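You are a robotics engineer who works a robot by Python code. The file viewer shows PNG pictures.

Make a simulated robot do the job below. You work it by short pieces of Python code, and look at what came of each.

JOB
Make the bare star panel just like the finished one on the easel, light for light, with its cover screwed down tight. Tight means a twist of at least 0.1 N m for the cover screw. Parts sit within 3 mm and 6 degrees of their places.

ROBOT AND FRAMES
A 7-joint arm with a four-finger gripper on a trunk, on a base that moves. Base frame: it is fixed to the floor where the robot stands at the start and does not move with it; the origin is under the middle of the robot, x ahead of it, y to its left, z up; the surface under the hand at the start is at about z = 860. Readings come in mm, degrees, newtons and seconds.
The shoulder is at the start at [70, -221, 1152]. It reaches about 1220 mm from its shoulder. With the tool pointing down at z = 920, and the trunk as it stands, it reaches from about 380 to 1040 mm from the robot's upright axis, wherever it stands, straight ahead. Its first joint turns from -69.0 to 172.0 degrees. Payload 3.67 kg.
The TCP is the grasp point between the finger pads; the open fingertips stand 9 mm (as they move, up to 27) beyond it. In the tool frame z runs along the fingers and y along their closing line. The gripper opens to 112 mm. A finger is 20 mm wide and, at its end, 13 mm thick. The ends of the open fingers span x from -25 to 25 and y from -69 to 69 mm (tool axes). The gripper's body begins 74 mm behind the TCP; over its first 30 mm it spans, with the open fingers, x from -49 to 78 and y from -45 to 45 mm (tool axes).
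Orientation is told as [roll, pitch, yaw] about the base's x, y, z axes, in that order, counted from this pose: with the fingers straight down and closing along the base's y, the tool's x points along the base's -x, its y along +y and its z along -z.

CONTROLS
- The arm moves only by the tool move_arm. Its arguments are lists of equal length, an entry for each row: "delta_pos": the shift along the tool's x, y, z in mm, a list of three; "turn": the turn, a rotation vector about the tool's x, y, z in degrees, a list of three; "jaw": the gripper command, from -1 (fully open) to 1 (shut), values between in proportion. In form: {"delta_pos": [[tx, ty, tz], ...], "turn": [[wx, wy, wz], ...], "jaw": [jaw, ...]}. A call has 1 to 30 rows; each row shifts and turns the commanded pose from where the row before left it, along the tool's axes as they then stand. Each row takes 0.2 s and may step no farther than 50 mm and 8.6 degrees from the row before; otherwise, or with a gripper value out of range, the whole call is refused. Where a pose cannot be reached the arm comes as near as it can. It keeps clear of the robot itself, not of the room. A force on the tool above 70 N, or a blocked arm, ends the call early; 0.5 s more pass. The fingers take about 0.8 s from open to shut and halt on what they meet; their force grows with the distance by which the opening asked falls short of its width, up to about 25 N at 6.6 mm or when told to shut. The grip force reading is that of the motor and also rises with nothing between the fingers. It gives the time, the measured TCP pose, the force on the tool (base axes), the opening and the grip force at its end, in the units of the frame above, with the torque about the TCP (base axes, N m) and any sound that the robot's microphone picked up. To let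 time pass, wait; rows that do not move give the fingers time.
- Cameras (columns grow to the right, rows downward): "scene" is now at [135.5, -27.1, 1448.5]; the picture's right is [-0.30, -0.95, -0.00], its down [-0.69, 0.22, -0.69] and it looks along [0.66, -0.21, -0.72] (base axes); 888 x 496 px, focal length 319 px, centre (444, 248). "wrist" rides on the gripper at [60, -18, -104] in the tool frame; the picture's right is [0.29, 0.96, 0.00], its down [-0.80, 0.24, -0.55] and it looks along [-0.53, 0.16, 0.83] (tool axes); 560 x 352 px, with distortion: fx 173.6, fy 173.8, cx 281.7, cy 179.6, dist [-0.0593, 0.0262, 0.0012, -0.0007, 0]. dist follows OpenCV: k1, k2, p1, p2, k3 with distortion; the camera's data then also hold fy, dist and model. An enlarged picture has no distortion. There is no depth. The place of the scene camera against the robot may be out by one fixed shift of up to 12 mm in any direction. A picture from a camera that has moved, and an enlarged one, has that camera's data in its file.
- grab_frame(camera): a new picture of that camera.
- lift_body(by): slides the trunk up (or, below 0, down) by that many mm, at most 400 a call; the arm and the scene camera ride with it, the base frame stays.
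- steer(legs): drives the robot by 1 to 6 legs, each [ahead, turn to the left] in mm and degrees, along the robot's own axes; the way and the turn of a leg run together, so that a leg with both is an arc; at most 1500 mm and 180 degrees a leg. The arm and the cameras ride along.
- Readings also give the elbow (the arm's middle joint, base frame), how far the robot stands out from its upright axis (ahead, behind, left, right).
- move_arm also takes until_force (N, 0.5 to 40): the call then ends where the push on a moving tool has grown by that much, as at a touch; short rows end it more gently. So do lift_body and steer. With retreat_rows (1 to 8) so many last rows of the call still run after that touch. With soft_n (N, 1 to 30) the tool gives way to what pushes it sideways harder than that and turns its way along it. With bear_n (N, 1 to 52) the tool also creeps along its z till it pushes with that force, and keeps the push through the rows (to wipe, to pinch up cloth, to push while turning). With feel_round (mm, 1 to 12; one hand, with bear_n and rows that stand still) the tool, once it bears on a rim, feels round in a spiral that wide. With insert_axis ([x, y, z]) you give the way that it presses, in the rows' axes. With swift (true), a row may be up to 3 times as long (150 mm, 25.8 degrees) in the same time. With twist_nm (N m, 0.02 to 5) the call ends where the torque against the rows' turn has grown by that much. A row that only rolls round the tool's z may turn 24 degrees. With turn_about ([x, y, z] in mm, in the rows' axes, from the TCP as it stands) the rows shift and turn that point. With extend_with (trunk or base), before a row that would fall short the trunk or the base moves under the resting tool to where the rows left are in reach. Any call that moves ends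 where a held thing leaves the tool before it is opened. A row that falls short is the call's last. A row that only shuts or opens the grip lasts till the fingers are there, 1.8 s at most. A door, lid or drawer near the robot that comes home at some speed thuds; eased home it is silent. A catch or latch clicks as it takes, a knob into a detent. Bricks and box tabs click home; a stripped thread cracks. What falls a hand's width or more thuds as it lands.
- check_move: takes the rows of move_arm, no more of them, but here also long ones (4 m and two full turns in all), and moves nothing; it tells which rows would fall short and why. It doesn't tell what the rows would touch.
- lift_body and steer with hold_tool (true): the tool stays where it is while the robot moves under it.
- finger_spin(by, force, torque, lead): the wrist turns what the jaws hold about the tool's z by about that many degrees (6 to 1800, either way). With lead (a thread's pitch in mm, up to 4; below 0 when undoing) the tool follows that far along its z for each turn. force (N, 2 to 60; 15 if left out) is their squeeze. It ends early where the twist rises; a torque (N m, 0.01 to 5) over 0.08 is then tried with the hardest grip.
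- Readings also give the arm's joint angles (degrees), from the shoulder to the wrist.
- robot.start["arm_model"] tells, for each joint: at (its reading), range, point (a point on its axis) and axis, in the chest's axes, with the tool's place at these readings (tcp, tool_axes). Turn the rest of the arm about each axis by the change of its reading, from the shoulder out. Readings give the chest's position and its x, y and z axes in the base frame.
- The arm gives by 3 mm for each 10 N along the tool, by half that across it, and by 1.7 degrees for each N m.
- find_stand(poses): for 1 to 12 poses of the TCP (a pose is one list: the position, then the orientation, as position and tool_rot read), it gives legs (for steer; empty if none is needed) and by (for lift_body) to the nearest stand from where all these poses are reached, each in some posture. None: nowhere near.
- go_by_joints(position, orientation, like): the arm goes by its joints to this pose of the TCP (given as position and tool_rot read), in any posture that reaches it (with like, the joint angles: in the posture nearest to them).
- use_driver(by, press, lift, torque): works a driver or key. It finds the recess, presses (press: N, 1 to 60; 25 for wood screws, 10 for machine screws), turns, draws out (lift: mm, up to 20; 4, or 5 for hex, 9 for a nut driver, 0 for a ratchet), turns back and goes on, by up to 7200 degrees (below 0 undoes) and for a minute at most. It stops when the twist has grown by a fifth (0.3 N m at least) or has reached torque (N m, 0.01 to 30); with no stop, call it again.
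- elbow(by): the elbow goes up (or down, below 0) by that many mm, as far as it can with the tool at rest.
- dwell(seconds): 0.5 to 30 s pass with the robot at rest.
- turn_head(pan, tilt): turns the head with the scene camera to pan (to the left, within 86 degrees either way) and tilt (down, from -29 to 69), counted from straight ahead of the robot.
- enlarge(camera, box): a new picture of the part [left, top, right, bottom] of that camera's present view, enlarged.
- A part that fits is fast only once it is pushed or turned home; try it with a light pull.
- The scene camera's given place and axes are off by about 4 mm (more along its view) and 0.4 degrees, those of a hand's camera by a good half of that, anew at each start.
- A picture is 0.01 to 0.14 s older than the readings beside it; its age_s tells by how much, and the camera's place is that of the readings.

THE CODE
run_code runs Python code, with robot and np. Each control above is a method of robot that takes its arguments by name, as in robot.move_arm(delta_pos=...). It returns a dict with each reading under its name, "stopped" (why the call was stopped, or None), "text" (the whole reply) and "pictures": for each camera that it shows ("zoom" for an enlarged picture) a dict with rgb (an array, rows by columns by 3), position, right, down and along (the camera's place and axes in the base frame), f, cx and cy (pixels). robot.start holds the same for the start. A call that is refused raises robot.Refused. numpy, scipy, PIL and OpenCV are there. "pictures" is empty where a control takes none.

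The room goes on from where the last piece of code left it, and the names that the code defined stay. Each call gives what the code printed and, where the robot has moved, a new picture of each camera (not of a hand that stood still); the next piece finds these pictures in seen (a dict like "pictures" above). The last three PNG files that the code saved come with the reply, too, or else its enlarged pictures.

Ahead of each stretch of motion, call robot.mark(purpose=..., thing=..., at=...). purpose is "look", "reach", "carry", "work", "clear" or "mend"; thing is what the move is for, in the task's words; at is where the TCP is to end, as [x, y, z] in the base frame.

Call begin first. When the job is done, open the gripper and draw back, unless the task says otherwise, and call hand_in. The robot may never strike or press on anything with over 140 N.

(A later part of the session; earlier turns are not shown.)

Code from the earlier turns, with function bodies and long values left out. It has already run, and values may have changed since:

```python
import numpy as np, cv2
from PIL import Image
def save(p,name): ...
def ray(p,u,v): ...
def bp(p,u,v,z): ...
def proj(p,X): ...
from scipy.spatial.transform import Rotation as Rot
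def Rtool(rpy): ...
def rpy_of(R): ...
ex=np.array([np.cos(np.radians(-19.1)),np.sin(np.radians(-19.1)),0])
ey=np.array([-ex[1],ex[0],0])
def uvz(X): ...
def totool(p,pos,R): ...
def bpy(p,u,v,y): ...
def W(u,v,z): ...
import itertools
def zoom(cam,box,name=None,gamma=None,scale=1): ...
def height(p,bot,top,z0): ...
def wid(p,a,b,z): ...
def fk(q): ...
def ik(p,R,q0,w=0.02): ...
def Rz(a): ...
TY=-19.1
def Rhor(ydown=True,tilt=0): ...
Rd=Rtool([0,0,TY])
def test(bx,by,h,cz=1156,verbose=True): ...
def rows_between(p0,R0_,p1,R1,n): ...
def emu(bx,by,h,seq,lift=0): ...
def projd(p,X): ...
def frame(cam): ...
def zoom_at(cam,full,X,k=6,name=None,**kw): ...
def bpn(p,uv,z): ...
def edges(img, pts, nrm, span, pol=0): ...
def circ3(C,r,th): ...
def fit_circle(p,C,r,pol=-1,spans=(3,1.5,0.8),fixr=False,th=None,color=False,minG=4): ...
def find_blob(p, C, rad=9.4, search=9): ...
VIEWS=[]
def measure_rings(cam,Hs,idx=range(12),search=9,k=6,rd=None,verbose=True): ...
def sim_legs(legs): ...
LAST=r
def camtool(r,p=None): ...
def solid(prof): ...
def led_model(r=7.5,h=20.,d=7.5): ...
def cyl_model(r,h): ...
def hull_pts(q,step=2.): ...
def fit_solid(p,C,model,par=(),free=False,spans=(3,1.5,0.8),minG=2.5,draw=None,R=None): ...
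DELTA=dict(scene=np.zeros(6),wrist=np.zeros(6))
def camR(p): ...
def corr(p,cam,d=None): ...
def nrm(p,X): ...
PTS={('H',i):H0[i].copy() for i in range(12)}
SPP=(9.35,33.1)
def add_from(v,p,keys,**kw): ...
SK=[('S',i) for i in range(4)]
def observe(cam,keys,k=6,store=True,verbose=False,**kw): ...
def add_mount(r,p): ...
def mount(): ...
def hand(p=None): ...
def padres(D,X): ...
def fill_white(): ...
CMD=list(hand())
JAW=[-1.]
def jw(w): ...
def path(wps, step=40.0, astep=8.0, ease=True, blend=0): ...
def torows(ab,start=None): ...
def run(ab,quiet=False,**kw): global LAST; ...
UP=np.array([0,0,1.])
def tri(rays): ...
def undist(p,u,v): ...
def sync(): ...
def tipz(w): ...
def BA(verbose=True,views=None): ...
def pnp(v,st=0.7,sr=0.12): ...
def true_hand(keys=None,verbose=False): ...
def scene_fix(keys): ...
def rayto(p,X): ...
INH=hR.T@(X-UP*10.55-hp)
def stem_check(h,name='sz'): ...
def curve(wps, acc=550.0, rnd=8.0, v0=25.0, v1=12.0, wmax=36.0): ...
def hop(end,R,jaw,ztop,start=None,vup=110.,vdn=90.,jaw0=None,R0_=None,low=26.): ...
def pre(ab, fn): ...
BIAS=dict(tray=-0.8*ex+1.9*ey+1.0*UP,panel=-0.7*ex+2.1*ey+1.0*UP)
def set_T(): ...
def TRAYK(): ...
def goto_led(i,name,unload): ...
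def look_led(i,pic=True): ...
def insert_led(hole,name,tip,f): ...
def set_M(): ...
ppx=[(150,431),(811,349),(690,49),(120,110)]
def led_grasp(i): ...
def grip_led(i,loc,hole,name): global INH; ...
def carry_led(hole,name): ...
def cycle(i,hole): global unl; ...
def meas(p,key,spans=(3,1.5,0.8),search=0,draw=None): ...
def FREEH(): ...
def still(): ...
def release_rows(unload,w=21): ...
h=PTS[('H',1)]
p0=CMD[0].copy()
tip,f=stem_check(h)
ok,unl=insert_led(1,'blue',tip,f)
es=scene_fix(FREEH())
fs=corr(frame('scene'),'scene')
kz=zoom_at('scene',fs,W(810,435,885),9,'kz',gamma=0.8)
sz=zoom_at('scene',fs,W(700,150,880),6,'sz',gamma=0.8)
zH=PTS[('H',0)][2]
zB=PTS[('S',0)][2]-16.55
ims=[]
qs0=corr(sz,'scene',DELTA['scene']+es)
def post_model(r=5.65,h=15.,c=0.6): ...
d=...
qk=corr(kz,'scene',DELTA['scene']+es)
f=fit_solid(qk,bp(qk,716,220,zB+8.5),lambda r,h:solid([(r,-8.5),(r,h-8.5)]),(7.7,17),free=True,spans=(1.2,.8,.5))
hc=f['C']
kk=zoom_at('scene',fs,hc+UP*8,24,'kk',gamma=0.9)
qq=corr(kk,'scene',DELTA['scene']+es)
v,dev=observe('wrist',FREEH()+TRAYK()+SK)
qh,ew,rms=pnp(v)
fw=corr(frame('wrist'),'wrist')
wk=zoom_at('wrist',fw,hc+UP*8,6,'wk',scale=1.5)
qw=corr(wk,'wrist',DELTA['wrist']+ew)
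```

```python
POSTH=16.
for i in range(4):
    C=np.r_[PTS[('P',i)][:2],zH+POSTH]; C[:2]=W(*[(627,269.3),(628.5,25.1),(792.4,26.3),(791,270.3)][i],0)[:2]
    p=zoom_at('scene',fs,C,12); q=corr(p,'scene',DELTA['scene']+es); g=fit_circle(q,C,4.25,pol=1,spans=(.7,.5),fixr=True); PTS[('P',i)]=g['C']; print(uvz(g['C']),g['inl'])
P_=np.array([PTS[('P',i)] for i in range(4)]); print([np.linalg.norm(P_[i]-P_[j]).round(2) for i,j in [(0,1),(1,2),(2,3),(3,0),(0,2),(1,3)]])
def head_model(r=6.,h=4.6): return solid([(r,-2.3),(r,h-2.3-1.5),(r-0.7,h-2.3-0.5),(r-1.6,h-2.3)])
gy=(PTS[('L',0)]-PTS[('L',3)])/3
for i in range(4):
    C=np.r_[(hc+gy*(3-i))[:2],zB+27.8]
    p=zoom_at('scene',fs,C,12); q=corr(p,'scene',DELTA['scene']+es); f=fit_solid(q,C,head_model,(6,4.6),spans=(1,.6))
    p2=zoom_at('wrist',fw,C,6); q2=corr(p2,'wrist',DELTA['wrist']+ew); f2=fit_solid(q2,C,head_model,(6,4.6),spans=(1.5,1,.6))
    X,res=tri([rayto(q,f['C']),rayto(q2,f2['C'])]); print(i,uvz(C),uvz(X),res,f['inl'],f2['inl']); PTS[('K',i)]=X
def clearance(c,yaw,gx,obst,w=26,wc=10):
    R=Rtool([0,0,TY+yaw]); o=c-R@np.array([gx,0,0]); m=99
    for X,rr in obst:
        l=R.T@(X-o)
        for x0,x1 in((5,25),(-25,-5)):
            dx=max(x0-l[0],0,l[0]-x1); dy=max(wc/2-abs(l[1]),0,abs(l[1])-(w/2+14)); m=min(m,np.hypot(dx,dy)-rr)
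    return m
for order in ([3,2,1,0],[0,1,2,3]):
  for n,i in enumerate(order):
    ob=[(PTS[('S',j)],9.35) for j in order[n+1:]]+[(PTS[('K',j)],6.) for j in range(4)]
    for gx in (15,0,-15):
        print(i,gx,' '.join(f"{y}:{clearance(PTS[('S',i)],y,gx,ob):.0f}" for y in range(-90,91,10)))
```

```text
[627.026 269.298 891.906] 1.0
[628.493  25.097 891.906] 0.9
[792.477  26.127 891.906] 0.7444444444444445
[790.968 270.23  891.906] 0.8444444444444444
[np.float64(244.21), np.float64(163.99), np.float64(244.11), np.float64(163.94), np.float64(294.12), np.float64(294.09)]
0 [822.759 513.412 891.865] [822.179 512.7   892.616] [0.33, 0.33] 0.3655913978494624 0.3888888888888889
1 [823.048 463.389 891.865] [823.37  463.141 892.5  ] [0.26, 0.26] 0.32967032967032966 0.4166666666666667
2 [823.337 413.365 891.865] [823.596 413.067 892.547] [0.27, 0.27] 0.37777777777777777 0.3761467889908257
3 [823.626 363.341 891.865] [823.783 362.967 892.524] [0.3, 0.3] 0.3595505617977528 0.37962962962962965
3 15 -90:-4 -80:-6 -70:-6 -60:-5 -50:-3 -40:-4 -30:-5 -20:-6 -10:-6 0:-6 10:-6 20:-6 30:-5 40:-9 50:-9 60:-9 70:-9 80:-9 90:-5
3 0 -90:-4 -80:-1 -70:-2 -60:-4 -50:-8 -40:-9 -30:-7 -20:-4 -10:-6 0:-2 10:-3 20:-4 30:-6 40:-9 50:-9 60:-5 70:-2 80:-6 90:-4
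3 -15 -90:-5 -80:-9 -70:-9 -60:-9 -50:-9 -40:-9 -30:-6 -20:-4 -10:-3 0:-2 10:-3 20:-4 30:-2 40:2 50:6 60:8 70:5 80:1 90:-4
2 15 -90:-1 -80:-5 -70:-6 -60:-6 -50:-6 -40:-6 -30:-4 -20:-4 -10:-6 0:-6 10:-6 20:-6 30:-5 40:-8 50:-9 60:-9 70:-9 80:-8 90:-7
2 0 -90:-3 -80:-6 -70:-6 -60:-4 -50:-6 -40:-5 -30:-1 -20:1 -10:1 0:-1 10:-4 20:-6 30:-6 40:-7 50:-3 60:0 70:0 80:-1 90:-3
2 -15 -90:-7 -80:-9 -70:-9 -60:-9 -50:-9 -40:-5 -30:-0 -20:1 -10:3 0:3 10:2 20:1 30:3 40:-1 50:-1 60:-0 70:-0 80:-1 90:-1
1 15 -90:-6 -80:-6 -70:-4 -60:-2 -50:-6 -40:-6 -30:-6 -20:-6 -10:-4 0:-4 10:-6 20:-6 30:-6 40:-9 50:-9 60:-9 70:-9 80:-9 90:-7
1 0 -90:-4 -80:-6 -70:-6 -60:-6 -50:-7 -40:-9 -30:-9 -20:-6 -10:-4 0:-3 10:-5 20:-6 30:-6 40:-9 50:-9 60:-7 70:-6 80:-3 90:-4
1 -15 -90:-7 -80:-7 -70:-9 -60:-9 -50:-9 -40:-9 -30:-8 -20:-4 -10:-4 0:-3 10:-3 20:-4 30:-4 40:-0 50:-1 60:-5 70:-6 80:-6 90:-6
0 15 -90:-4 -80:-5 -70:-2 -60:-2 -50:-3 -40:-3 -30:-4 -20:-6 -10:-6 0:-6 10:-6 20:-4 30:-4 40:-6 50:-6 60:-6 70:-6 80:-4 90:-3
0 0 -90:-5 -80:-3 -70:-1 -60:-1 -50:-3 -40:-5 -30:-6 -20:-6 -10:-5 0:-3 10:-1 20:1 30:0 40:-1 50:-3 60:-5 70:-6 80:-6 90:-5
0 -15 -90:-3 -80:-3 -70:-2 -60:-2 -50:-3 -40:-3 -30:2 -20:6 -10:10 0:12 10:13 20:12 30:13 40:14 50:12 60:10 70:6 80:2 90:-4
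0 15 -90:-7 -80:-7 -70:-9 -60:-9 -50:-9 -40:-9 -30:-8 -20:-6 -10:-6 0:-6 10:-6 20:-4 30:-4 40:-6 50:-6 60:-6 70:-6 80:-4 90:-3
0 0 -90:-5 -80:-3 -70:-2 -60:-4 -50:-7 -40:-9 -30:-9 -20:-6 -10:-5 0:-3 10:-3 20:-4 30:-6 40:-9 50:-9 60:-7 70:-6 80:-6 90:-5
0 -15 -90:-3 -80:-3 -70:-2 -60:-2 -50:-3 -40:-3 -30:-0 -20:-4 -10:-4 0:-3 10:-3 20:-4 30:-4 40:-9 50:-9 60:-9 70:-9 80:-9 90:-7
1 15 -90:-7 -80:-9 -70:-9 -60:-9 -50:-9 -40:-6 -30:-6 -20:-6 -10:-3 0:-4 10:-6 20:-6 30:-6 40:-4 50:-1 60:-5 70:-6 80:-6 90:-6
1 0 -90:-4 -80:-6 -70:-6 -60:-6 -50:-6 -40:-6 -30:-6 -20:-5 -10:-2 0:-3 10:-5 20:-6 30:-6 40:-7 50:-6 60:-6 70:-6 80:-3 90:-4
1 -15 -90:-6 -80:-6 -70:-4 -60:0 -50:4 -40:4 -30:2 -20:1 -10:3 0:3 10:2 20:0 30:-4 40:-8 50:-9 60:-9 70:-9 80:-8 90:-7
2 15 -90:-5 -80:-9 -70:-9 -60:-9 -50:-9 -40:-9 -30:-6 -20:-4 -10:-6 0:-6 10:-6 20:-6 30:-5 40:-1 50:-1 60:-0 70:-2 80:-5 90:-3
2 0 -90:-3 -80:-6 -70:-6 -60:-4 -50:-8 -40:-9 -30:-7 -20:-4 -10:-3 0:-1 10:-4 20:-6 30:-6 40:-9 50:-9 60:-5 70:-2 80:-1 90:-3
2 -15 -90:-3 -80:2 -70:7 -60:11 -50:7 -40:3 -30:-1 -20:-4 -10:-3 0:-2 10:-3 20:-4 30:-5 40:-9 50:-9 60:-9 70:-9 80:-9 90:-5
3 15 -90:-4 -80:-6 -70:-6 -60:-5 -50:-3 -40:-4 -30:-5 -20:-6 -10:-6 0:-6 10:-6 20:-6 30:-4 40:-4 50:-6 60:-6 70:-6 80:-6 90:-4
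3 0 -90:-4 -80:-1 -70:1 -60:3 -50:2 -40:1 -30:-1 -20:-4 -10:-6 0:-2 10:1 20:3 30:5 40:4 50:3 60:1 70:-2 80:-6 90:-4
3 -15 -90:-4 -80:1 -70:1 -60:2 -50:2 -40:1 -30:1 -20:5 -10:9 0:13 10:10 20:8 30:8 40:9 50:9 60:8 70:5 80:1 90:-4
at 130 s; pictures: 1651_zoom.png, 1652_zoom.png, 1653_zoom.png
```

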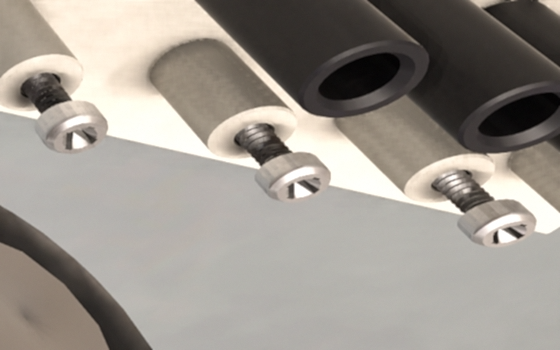

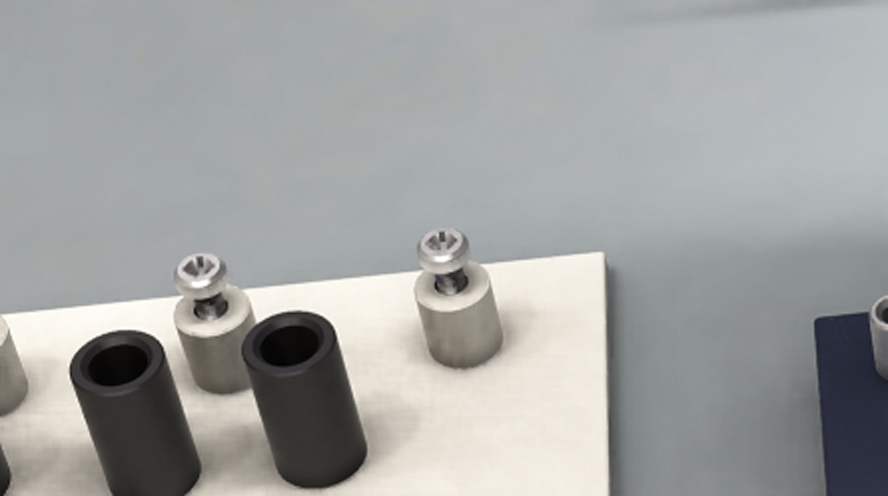

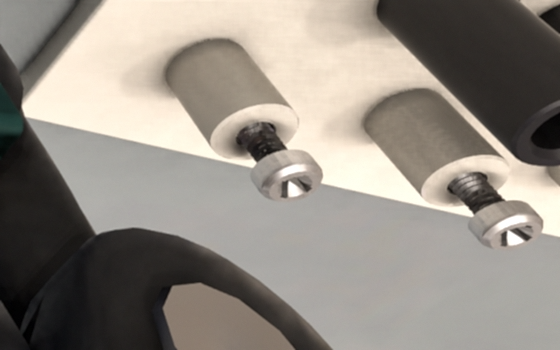

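```python
for i in range(4): PTS[('K',i)]=np.r_[(hc+gy*(3-i))[:2]+(0.15*ex-0.3*ey)[:2],zB+28.3]
res=[]
for gx in (-15,-18,-20):
  for order in itertools.permutations(range(4)):
    plan=[]
    for n,i in enumerate(order):
        ob=[(PTS[('S',j)],9.35) for j in order[n+1:]]+[(PTS[('K',j)],6.) for j in range(4)]
        c=[(min(7,clearance(PTS[('S',i)],y,gx,ob,w=25.5))-abs(y)*0.004,y) for y in range(-75,76,5)]; plan.append(max(c))
    res.append((round(min(p[0] for p in plan),1),round(sum(p[0] for p in plan),1),gx,order,[(round(p[0],1),p[1]) for p in plan]))
for gx in (-15,-18,-20):
    for x in sorted([r_ for r_ in res if r_[2]==gx],reverse=True)[:4]: print(x)
Image.fromarray(kz['rgb']).save('kz.png')
```

```text
(np.float64(0.3), np.float64(17.2), -15, (3, 2, 1, 0), [(6.8, 55), (np.float64(3.1), -5), (np.float64(0.3), 45), (7.0, 0)])
(np.float64(-0.1), np.float64(18.5), -15, (3, 0, 1, 2), [(6.8, 55), (np.float64(-0.1), -35), (np.float64(4.8), -45), (7.0, 0)])
(np.float64(-0.1), np.float64(18.5), -15, (0, 3, 1, 2), [(np.float64(-0.1), -35), (6.8, 55), (np.float64(4.8), -45), (7.0, 0)])
(np.float64(-0.1), np.float64(18.5), -15, (0, 1, 3, 2), [(np.float64(-0.1), -35), (np.float64(4.8), -45), (6.8, 55), (7.0, 0)])
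(np.float64(3.3), np.float64(22.7), -18, (3, 2, 1, 0), [(6.8, 45), (np.float64(5.6), 30), (np.float64(3.3), 45), (7.0, 0)])
(np.float64(2.9), np.float64(23.6), -18, (3, 0, 1, 2), [(6.8, 45), (np.float64(2.9), -35), (6.8, -40), (7.0, 0)])
(np.float64(2.9), np.float64(23.6), -18, (0, 3, 1, 2), [(np.float64(2.9), -35), (6.8, 45), (6.8, -40), (7.0, 0)])
(np.float64(2.9), np.float64(23.6), -18, (0, 1, 3, 2), [(np.float64(2.9), -35), (6.8, -40), (6.8, 45), (7.0, 0)])
(np.float64(5.3), np.float64(26.0), -20, (3, 2, 1, 0), [(6.8, 40), (6.9, 30), (np.float64(5.3), 45), (7.0, 0)])
(np.float64(4.9), np.float64(25.6), -20, (3, 2, 0, 1), [(6.8, 40), (6.9, 30), (np.float64(4.9), -35), (7.0, 0)])
(np.float64(4.9), np.float64(25.6), -20, (3, 0, 2, 1), [(6.8, 40), (np.float64(4.9), -35), (6.9, 30), (7.0, 0)])
(np.float64(4.9), np.float64(25.6), -20, (3, 0, 1, 2), [(6.8, 40), (np.float64(4.9), -35), (6.9, -35), (7.0, 0)])
at 130 s; pictures: kz.png
```

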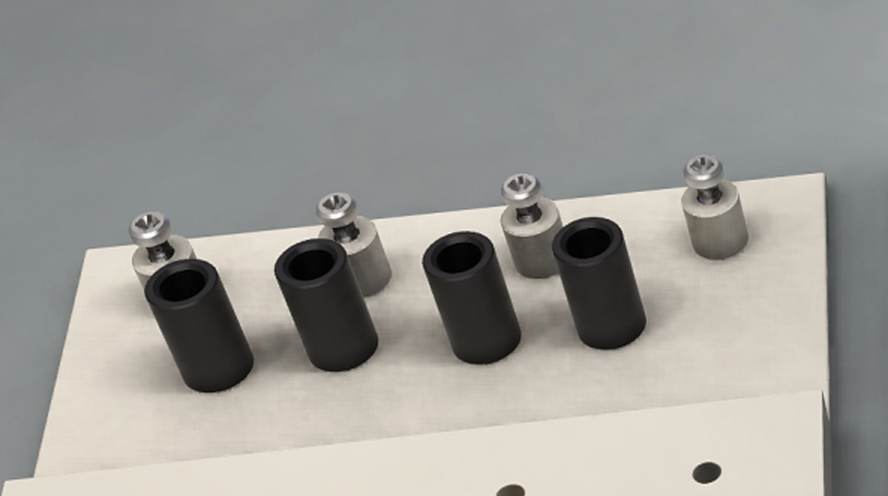

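```python
TIP=29.6; SX=-19.; STAKEN=[]
def TRAYK(): return [('T',i) for i in range(12)]+[('S',i) for i in range(4) if i not in STAKEN]
def Ryaw(y): return Rtool([0,0,TY+y])
def sp_grasp(i,R):
    S=PTS[('S',i)]; t=S-R@np.array([SX,0,0]); t[2]=S[2]+16.55-11.5+TIP; return t
def goto_sp(i,yaw,unload,what,w=21,rise=26):
    R=Ryaw(yaw); t=sp_grasp(i,R)
    robot.mark(purpose='clear',thing=what,at=[float(x) for x in CMD[0]+UP*unload])
    run(release_rows(unload,w),quiet=True)
    robot.mark(purpose='reach',thing='spacer',at=[float(x) for x in t])
    ab=curve(hop(t+UP*15+BIAS['tray'],R,jw(25.5),max(CMD[0][2]+rise+10,t[2]+36),low=rise,vdn=60)); c=robot.check_move(**torows(ab))['text']; assert 'every row' in c,c
    r=run(ab); assert r['stopped'] is None
    hp,hR,ew=true_hand(TRAYK()+FREEH(),verbose=True); loc=hR.T@(PTS[('S',i)]-hp); print('spacer in hand',loc.round(2),'cmd-true',uvz(CMD[0]-hp).round(2),uvz(np.degrees(Rot.from_matrix(hR@R.T).as_rotvec())).round(2))
    return hp,hR,t,R
BIAS['tray']=0.7*ex+0.8*ey+0.1*UP
hp,hR,t,R=goto_sp(3,45,unl,'light in the panel')
fz=zoom('wrist',[220,130,340,230],'fz',gamma=0.7,scale=1.5)
sz=zoom_at('scene',corr(frame('scene'),'scene'),PTS[('S',3)]+UP*20,9,'sz',gamma=0.7)
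print(still())
```

```text
t=133.2 uvz=[781.38 379.56 929.16] err=[-0.18 -0.8  -1.21] rot=[-0.41 -0.13  0.11] F=[0.3 0.2 0.4] T=[-0.03 -0.01 -0.02] w=24.9 g=0.0 stop=None
    ["joints allow a turn about the tool's z of: [170.0, -210.0]"]
pnp n 12 rms 0.034 shift [ 0.224 -0.017  1.123]
spacer in hand [-18.59   0.76  49.62] cmd-true [-0.05  0.82  0.09] [-0.31 -0.14  0.19]
panel [0.1  0.15] tray [-0.04  0.1 ]
True
at 133 s; pictures: scene, wrist, fz.png, sz.png
```

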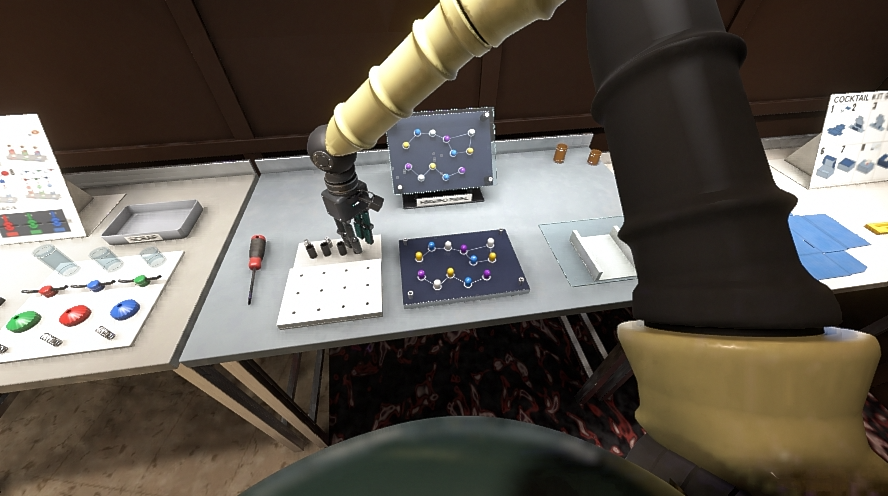

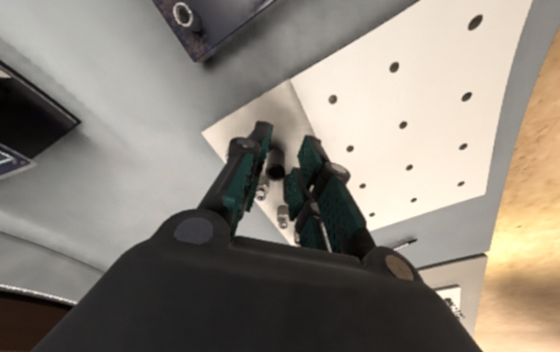

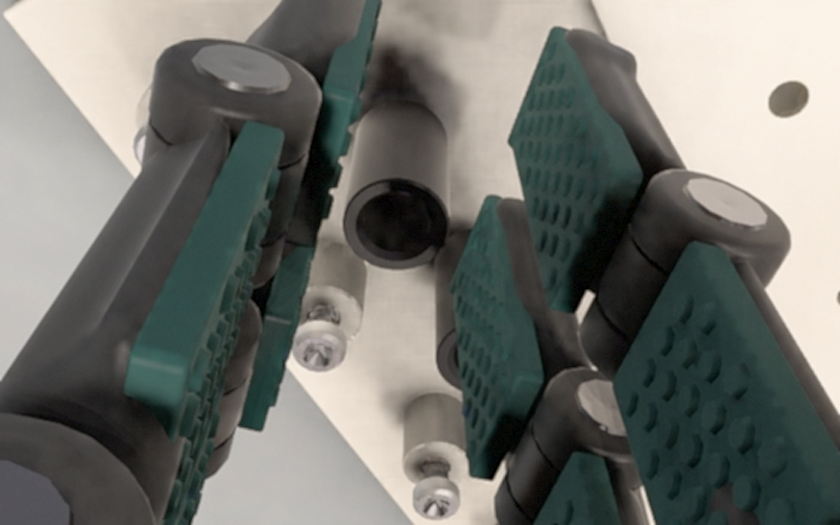

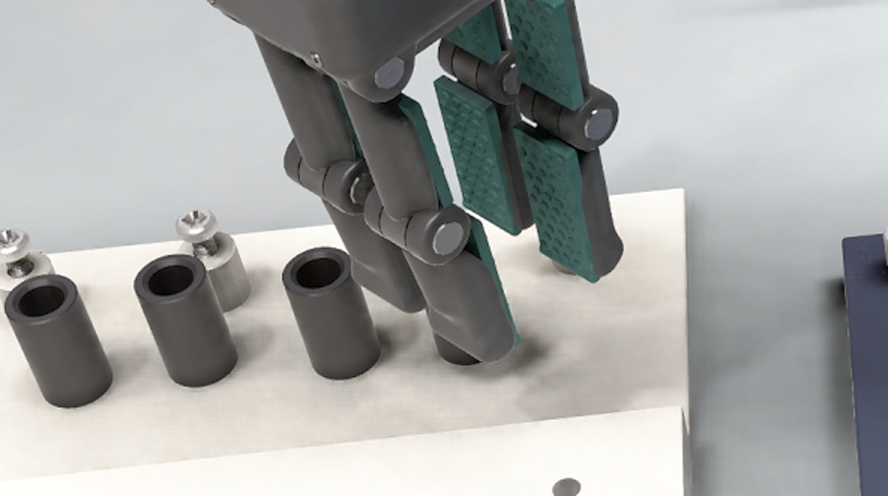

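```python
def sp_direct(C,ew,name='fz'):
    fz=zoom('wrist',[235,130,325,210],name,gamma=0.7,scale=1.5); qw=corr(fz,'wrist',DELTA['wrist']+ew)
    return fit_solid(qw,C,cyl_model,SPP,spans=(1.5,.8,.5))
def grip_sp(i,hp,t,R):
    global INH
    d=t-hp; p0=CMD[0].copy(); lat=d*[1,1,0]*0.85
    r=run([(p0+lat*a+UP*d[2]*b,R,JAW[0]) for a,b in((.8,.15),(1,.45),(1,.8),(1,1))]); assert abs(r['wrist_force'][2])<3
    hp,hR,ew=true_hand(TRAYK()+FREEH()); loc=hR.T@(PTS[('S',i)]-hp); print('before grip',loc.round(2))
    c=R@np.array([0,(loc[1]+0.1)*0.7,0]) if abs(loc[1]+0.1)>0.7 else np.zeros(3); p=CMD[0]+c
    r=run(([(p,R,jw(22.5))] if c.any() else [])+[(p,R,jw(11))])
    STAKEN.append(i); hp,hR,ew=true_hand(TRAYK()+FREEH()); l=hR.T@(PTS[('S',i)]-hp)
    f=sp_direct(PTS[('S',i)],ew); print('in hand',l.round(2),'direct',f and ((hR.T@(f['C']-hp)).round(2),round(f['inl'],2)))
    assert 17<r['gripper_width']<21
    INH=np.array([l[0],-0.1,l[2]]); return hR.T@UP
def carry_sp(j,R,axis,gap=4.):
    P=PTS[('P',j)]; t=P+UP*(gap+16.55)-R@INH
    robot.mark(purpose='carry',thing='spacer',at=[float(x) for x in t-UP*(gap+POSTH)])
    s=CMD[0]; ab=pre([(s+UP*3,R,JAW[0])],lambda:curve(hop(t+BIAS['panel'],R,JAW[0],s[2]+56,low=38,vup=110,vdn=60),v0=35))
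    c=robot.check_move(**torows(ab))['text']; assert 'every row' in c,c
    r=run(ab); assert r['stopped'] is None and r['gripper_width']>17
def sp_check(j,axis):
    P=PTS[('P',j)]; hp,hR,ew=true_hand(FREEH()+TRAYK(),verbose=True); C=hp+hR@INH; bot=C-hR@axis*16.55
    es=scene_fix(FREEH()); sz=zoom_at('scene',corr(frame('scene'),'scene'),P+UP*10,12,'sz',gamma=0.7); qs=corr(sz,'scene',DELTA['scene']+es)
    f=fit_solid(qs,C,cyl_model,SPP,spans=(1.2,.8,.5),minG=1.2); g=sp_direct(C,ew)
    print('bottom-post',uvz(bot-P).round(2),'scene',f and (uvz(f['C']-C).round(2),round(f['inl'],2)),'wrist',g and (uvz(g['C']-C).round(2),round(g['inl'],2)),'cmd-true',uvz(CMD[0]-hp).round(2))
    return bot-P
axis=grip_sp(3,hp,t,R); BIAS['panel']=-0.3*ex+1.8*ey+0.3*UP; carry_sp(1,R,axis); e=sp_check(1,axis)
```

```text
t=134.2 uvz=[780.01 379.74 914.87] err=[-0.91 -0.65 -0.49] rot=[-0.27 -0.1   0.2 ] F=[0.2 0.6 0.1] T=[ 0.01  0.01 -0.02] w=24.9 g=0.0 stop=None
    ["joints allow a turn about the tool's z of: [170.0, -210.0]"]
before grip [-18.64   0.02  33.77]
t=134.8 uvz=[780.16 379.44 914.92] err=[-0.76 -0.94 -0.44] rot=[-0.23 -0.1   0.19] F=[-0.  -0.9  0.6] T=[-0.01  0.01  0.01] w=19.3 g=18.2 stop=None
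    ['mean force: [0.21, 0.06, 0.4]', "joints allow a turn about the tool's z of: [170.0, -210.0]"]
in hand [-18.84   0.4   33.96] direct (array([-18.97,   0.22,  33.96]), np.float64(0.57))
t=138.3 uvz=[614.83  12.33 945.51] err=[ 0.03 -1.32 -1.2 ] rot=[-0.08 -0.21  0.21] F=[-0.2 -0.6 -0.1] T=[0.01 0.   0.  ] w=19.3 g=18.0 stop=None
    ["joints allow a turn about the tool's z of: [270.0, -190.0]"]
pnp n 1 rms 0.001 shift [-0.113  0.077 -0.005]
bottom-post [-0.31  0.62  3.12] scene (array([-0.21, -0.46,  0.  ]), np.float64(0.37)) wrist (array([-0.03,  0.21,  0.  ]), np.float64(0.55)) cmd-true [0.08 1.24 1.21]
at 138 s; pictures: scene, wrist, sz.png, fz.png
```

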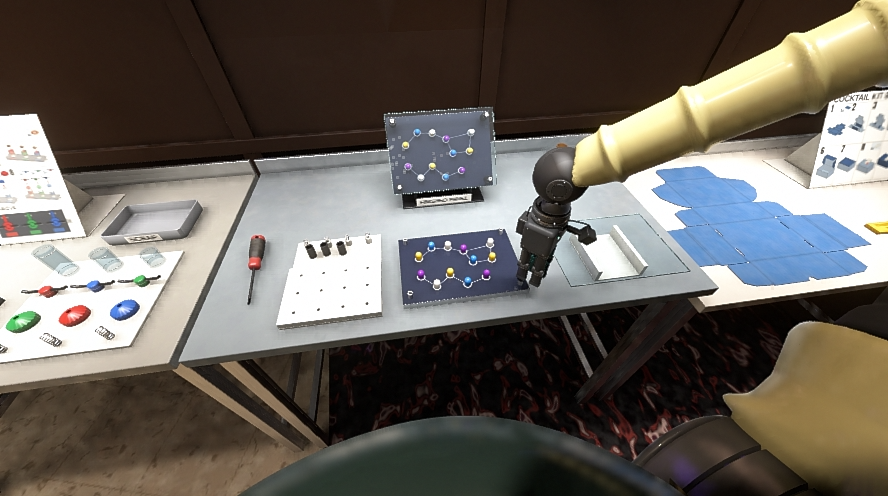

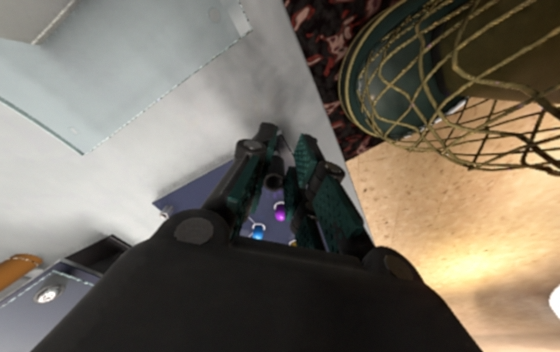

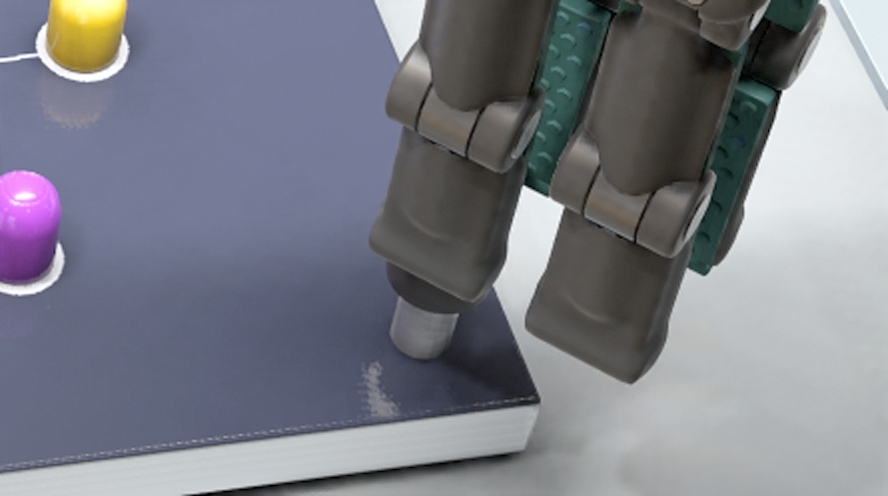

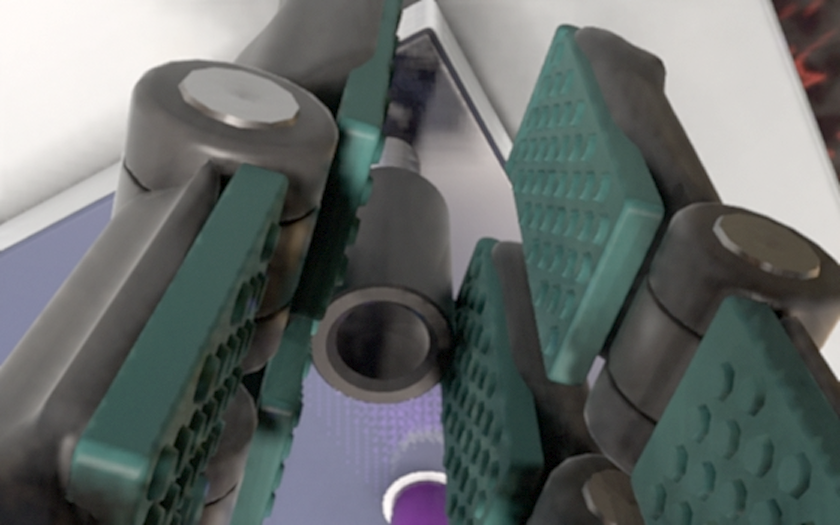

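```python
def lower_sp(j,e,R):
    gap=e[2]; p0=CMD[0]-e*[1,1,0]*0.85
    zs=[gap*0.4,gap*0.85]+[gap+z for z in (1.5,4,8,12,14.5,15.8,16.6)]
    r=run([(p0-UP*z,R,JAW[0]) for z in zs],until_force=5)
    hp,hR,ew=true_hand(FREEH()+TRAYK(),verbose=True); b=hp+hR@INH-UP*16.55-(PTS[('P',j)]-UP*POSTH); print('bottom-panel',uvz(b).round(2),'cmd-true',uvz(CMD[0]-hp).round(2))
    if r['stopped']: CMD[0][2]=hp[2]-r['wrist_force'][2]*0.3+BIAS['panel'][2]
    return b[2]<1.5,max(0,r['wrist_force'][2])*0.3
ok,unl=lower_sp(1,W(-0.4,0.45,3.1),R); print(ok,LAST['joint angles'],LAST['elbow'])
sz=zoom_at('scene',corr(frame('scene'),'scene'),PTS[('P',1)],12,'sz',gamma=0.7)
```

```text
t=140.4 uvz=[615.72  12.43 927.45] err=[ 0.58 -0.83  0.44] rot=[-0.08 -0.09  0.24] F=[ 0.7 -0.5 -0.1] T=[-0.02  0.03  0.04] w=19.3 g=18.2 stop=None
    ["joints allow a turn about the tool's z of: [280.0, -190.0]"]
pnp n 1 rms 0.004 shift [ 0.14  -0.536 -0.385]
bottom-panel [0.76 0.02 0.64] cmd-true [-0.72  1.37 -0.05]
True [156.0, 48.1, 7.6, 138.5, -77.1, -48.4, 19.2] [303.2, -421.6, 1458.7]
at 140 s; pictures: scene, wrist, sz.png
```

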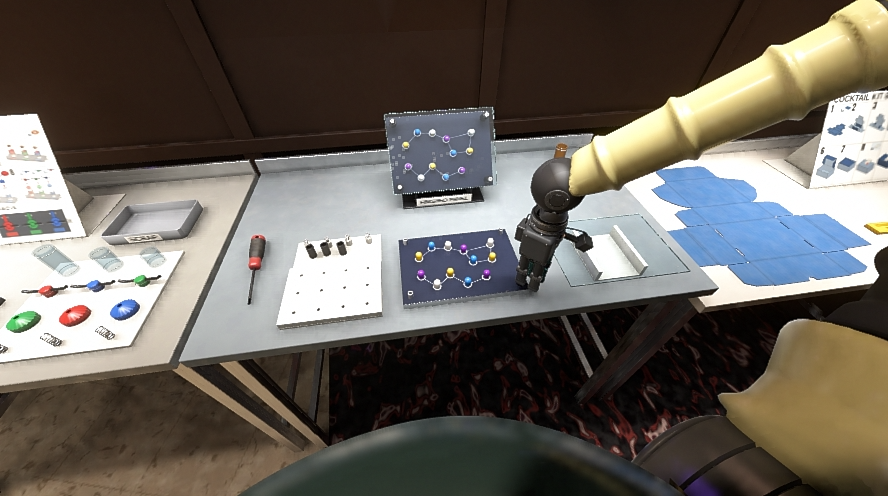

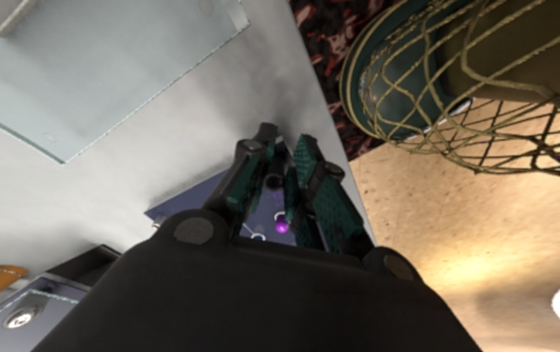

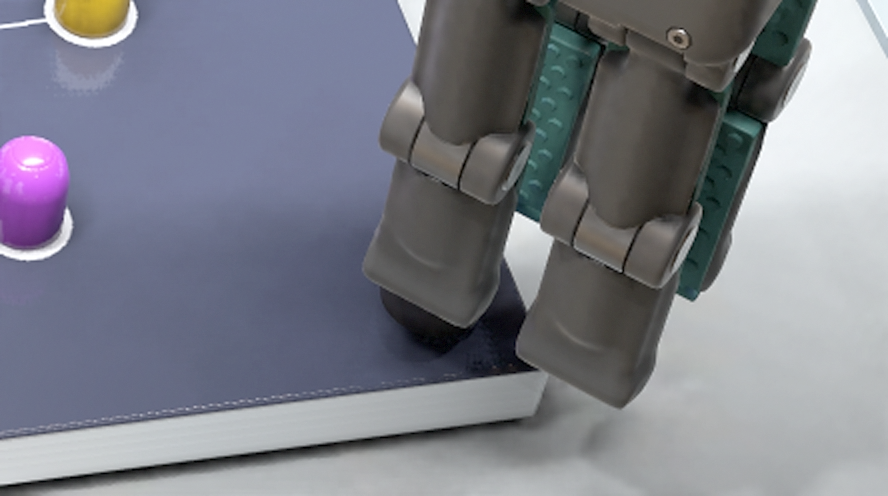

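```python
hp,hR,t,R=goto_sp(2,30,-0.6,'spacer',w=26,rise=17); assert still()
assert np.linalg.norm((t-hp)[:2])<3
axis=grip_sp(2,hp,t,R); BIAS['panel']=-0.3*ex+1.4*ey+0.6*UP; carry_sp(2,R,axis); e=sp_check(2,axis)
s2=zoom_at('scene',corr(frame('scene'),'scene'),W(700,100,880),6,'s2',gamma=0.7)
```

```text
t=144.9 uvz=[777.58 417.71 929.71] err=[-0.41 -0.78 -0.66] rot=[-0.16 -0.2   0.34] F=[ 0.4 -0.5 -0.8] T=[-0.01  0.01  0.02] w=26.8 g=0.1 stop=None
    ["joints allow a turn about the tool's z of: [150.0, -220.0]"]
pnp n 9 rms 0.034 shift [ 0.008 -0.18   0.34 ]
spacer in hand [-18.77   0.45  49.45] cmd-true [0.4  0.96 0.32] [-0.22 -0.2   0.26]
panel [0.15 0.12] tray [-0.01  0.04]
t=146.0 uvz=[778.62 416.64 915.31] err=[ 0.89 -1.98 -0.27] rot=[-0.24 -0.15  0.2 ] F=[ 0.3 -0.1 -0.8] T=[0.02 0.01 0.01] w=26.8 g=0.1 stop=None
    ["joints allow a turn about the tool's z of: [150.0, -220.0]"]
before grip [-18.65   1.43  34.45]
t=146.9 uvz=[777.65 418.59 915.42] err=[ 0.45 -0.95 -0.17] rot=[-0.16 -0.21  0.25] F=[ 0.3 -0.1  0.6] T=[ 0.03  0.02 -0.04] w=17.9 g=24.9 stop=None
    ["joints allow a turn about the tool's z of: [150.0, -220.0]"]
in hand [-18.84   0.04  34.33] direct (array([-19.03,   0.19,  34.33]), np.float64(0.39))
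t=151.0 uvz=[775.36  17.98 945.62] err=[-0.45 -0.21 -1.77] rot=[-0.13 -0.19  0.29] F=[-0.2 -0.1 -0.2] T=[-0.03  0.02  0.01] w=17.9 g=24.8 stop=None
    ["joints allow a turn about the tool's z of: [240.0, -200.0]"]
pnp n 22 rms 0.056 shift [ 0.311 -1.979  1.148]
bottom-post [-0.36 -0.78  4.01] scene (array([ 0.22, -0.23,  0.  ]), np.float64(0.32)) wrist (array([0.09, 0.26, 0.  ]), np.float64(0.32)) cmd-true [0.14 2.19 0.62]
at 151 s; pictures: scene, wrist, sz.png, fz.png, s2.png
```

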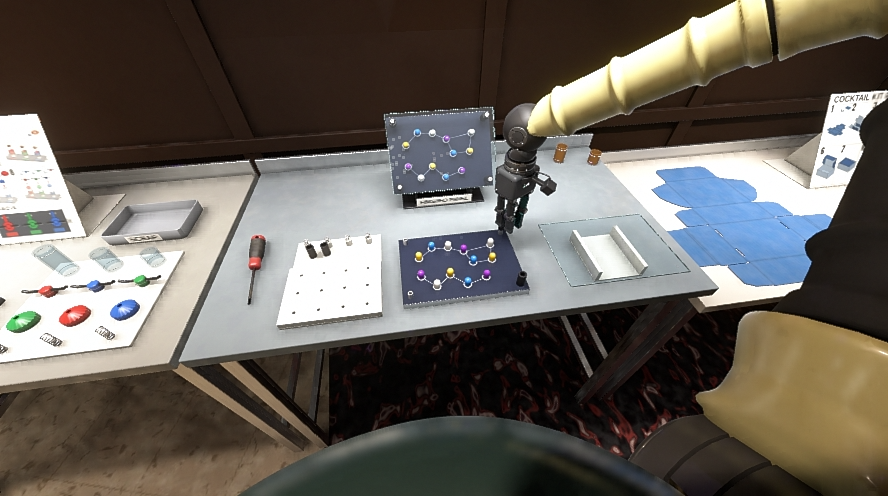

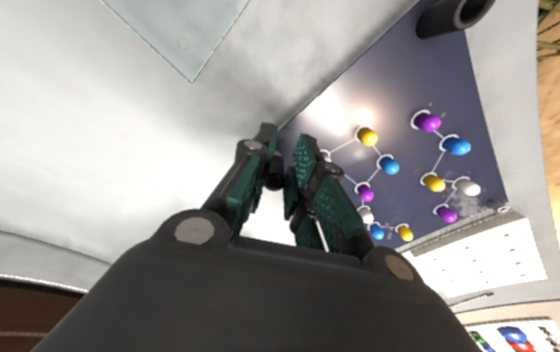

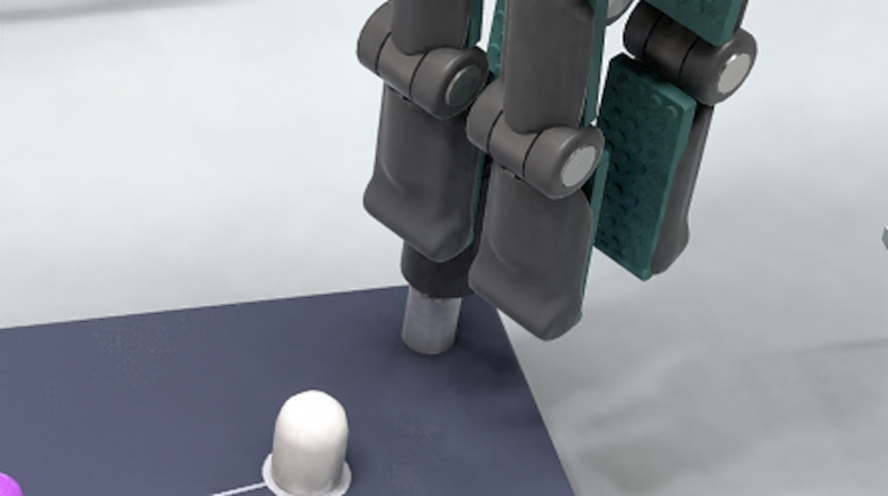

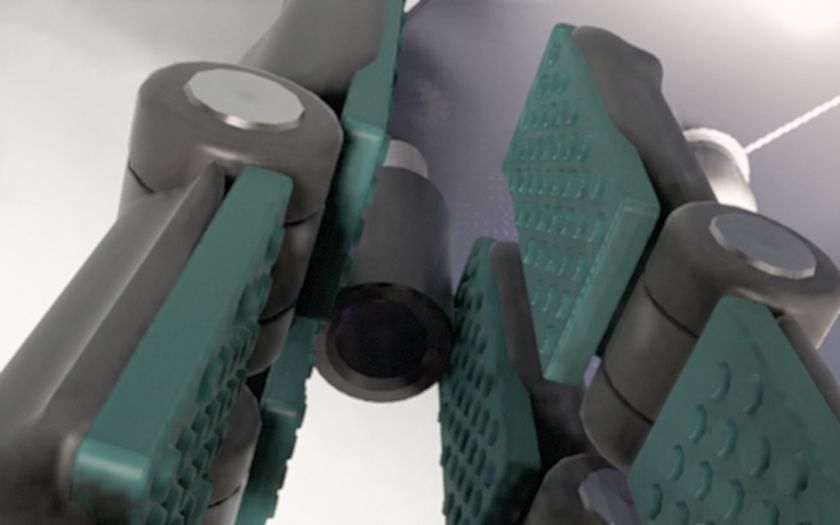

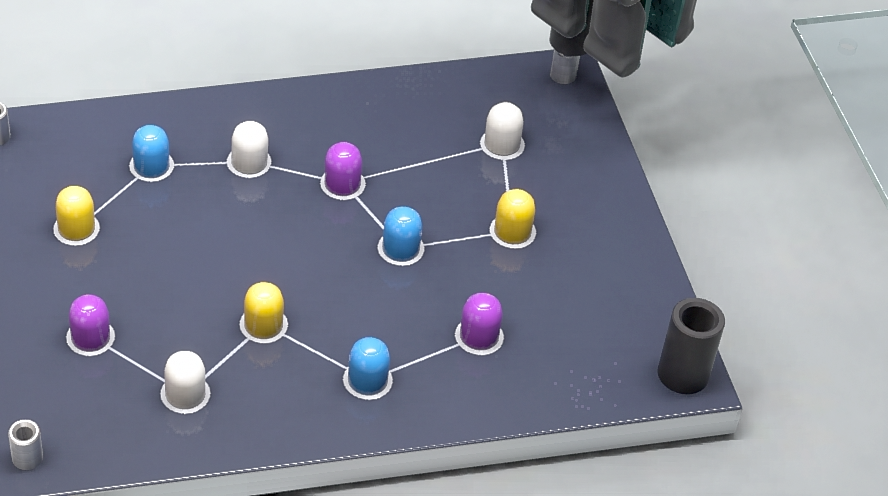

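```python
ew=pnp(VIEWS[-1])[1]; fw=corr(frame('wrist'),'wrist')
CW=[corr(zoom_at('wrist',fw,X,k,n,scale=1.5,gamma=1.3),'wrist',DELTA['wrist']+ew) for X,k,n in((W(785,-85,893),5,'cw0'),(W(720,-78,893),3,'cw1'))]
ok,unl=lower_sp(2,W(-0.25,-0.8,4.0),R); assert ok
def goto_sp(i,yaw,unload,what,w=21,rise=26):
    R=Ryaw(yaw); t=sp_grasp(i,R)
    robot.mark(purpose='clear',thing=what,at=[float(x) for x in CMD[0]+UP*unload])
    run(release_rows(unload,w),quiet=True)
    robot.mark(purpose='reach',thing='spacer',at=[float(x) for x in t])
    ab=curve(hop(t+UP*15+BIAS['tray'],R,jw(w),max(CMD[0][2]+rise+10,t[2]+36),low=rise,vdn=60)); c=robot.check_move(**torows(ab))['text']; assert 'every row' in c,c
    r=run(ab); assert r['stopped'] is None
    hp,hR,ew=true_hand(TRAYK()+FREEH(),verbose=True); loc=hR.T@(PTS[('S',i)]-hp); print('spacer in hand',loc.round(2),'cmd-true',uvz(CMD[0]-hp).round(2),uvz(np.degrees(Rot.from_matrix(hR@R.T).as_rotvec())).round(2))
    return hp,hR,t,R
SX=-19.5
hp,hR,t,R=goto_sp(1,45,unl-0.4,'spacer',w=25,rise=17); assert still()
ob=[(PTS[('S',0)],9.35)]+[(PTS[('K',j)],6.) for j in range(4)]
print([round(clearance(PTS[('S',1)],y,SX,ob,w=25.5),1) for y in (40,45,50)])
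sz=zoom_at('scene',corr(frame('scene'),'scene'),PTS[('S',1)]+UP*20,9,'sz',gamma=0.7)
```

```text
t=153.1 uvz=[775.53  17.08 926.29] err=[-0.49 -1.79 -0.5 ] rot=[-0.22 -0.1   0.18] F=[ 0.3 -0.6  1.3] T=[0.01 0.   0.03] w=17.9 g=25.1 stop=None
    ["joints allow a turn about the tool's z of: [250.0, -200.0]"]
pnp n 22 rms 0.063 shift [0.73  0.18  0.352]
bottom-panel [ 0.22  0.41 -0.13] cmd-true [-0.24  1.61  0.15]
t=157.0 uvz=[783.08 452.81 929.17] err=[-0.54 -0.46 -1.2 ] rot=[-0.16 -0.08  0.36] F=[ 0.4 -0.4 -0.7] T=[ 0.03 -0.02  0.02] w=25.6 g=0.0 stop=None
    ["joints allow a turn about the tool's z of: [150.0, -210.0]"]
pnp n 8 rms 0.028 shift [-0.94   0.101  0.813]
spacer in hand [-19.78  -0.79  49.35] cmd-true [1.48 0.36 0.39] [-0.18 -0.11  0.31]
panel [0.14 0.13] tray [0.01 0.07]
[np.float64(4.4), np.float64(5.0), np.float64(3.1)]
at 157 s; pictures: scene, wrist, cw0.png, cw1.png, sz.png
```

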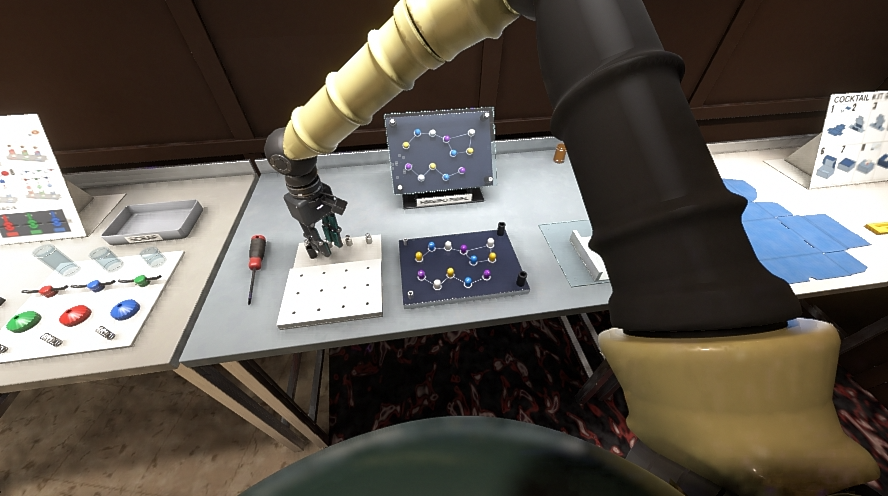

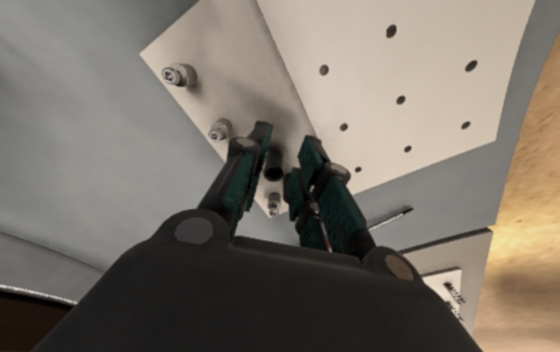

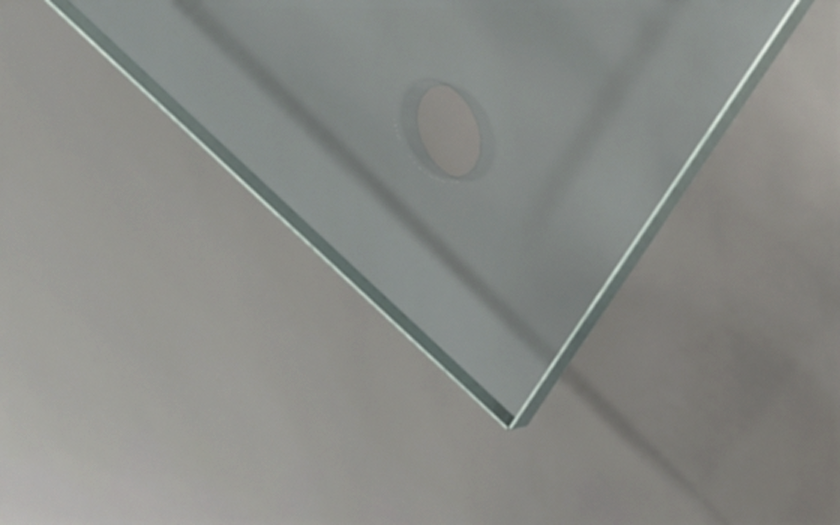

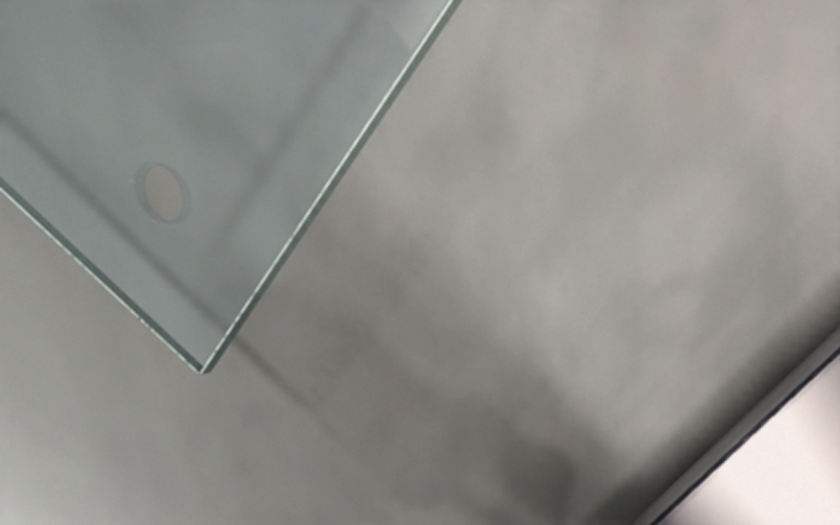

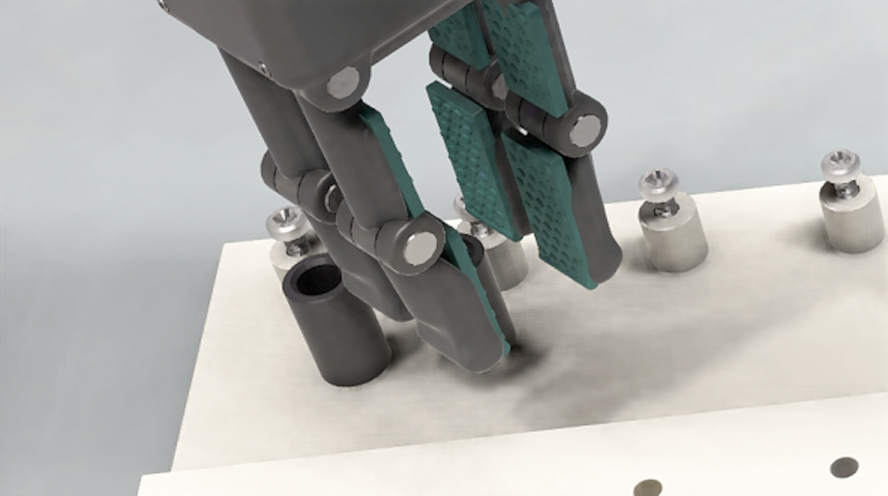

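```python
ew=pnp(VIEWS[-1])[1]; fw=corr(frame('wrist'),'wrist')
KW=[corr(zoom_at('wrist',fw,PTS[('K',i)],6,f'kw{i}' if i==3 else None,scale=1.5),'wrist',DELTA['wrist']+ew) for i in (2,3)]
axis=grip_sp(1,hp,t,R); BIAS['panel']=0.0*ex+1.2*ey+0.4*UP; carry_sp(0,R,axis); e=sp_check(0,axis)
```

```text
t=158.0 uvz=[783.34 451.99 915.48] err=[-0.94 -0.91 -0.18] rot=[-0.17 -0.12  0.35] F=[-0.4  0.6  0.3] T=[ 0.01 -0.01 -0.01] w=25.6 g=0.1 stop=None
    ["joints allow a turn about the tool's z of: [150.0, -210.0]"]
before grip [-18.92   0.54  34.19]
t=158.6 uvz=[783.52 451.66 915.72] err=[-0.76 -1.23  0.07] rot=[-0.14 -0.15  0.34] F=[-0.3 -0.4  0.7] T=[ 0.02 -0.    0.  ] w=18.9 g=17.9 stop=None
    ['mean force: [0.1, -0.07, 0.84]', "joints allow a turn about the tool's z of: [150.0, -210.0]"]
in hand [-19.02   0.88  34.33] direct (array([-19.16,   0.15,  34.33]), np.float64(0.38))
t=161.5 uvz=[613.36 254.79 946.3 ] err=[-0.15 -2.32 -0.89] rot=[-0.14 -0.1   0.26] F=[0.7 0.1 0.4] T=[ 0.02  0.01 -0.01] w=18.1 g=17.7 stop=None
    ["joints allow a turn about the tool's z of: [210.0, -220.0]"]
pnp n 11 rms 0.03 shift [0.438 0.973 0.517]
bottom-post [ 0.23 -0.13  4.02] scene (array([-0.15, -0.64,  0.  ]), np.float64(0.32)) wrist (array([-0.04,  0.18,  0.  ]), np.float64(0.48)) cmd-true [-0.29  1.35  0.37]
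at 161 s; pictures: scene, wrist, kw3.png, sz.png, fz.png
```

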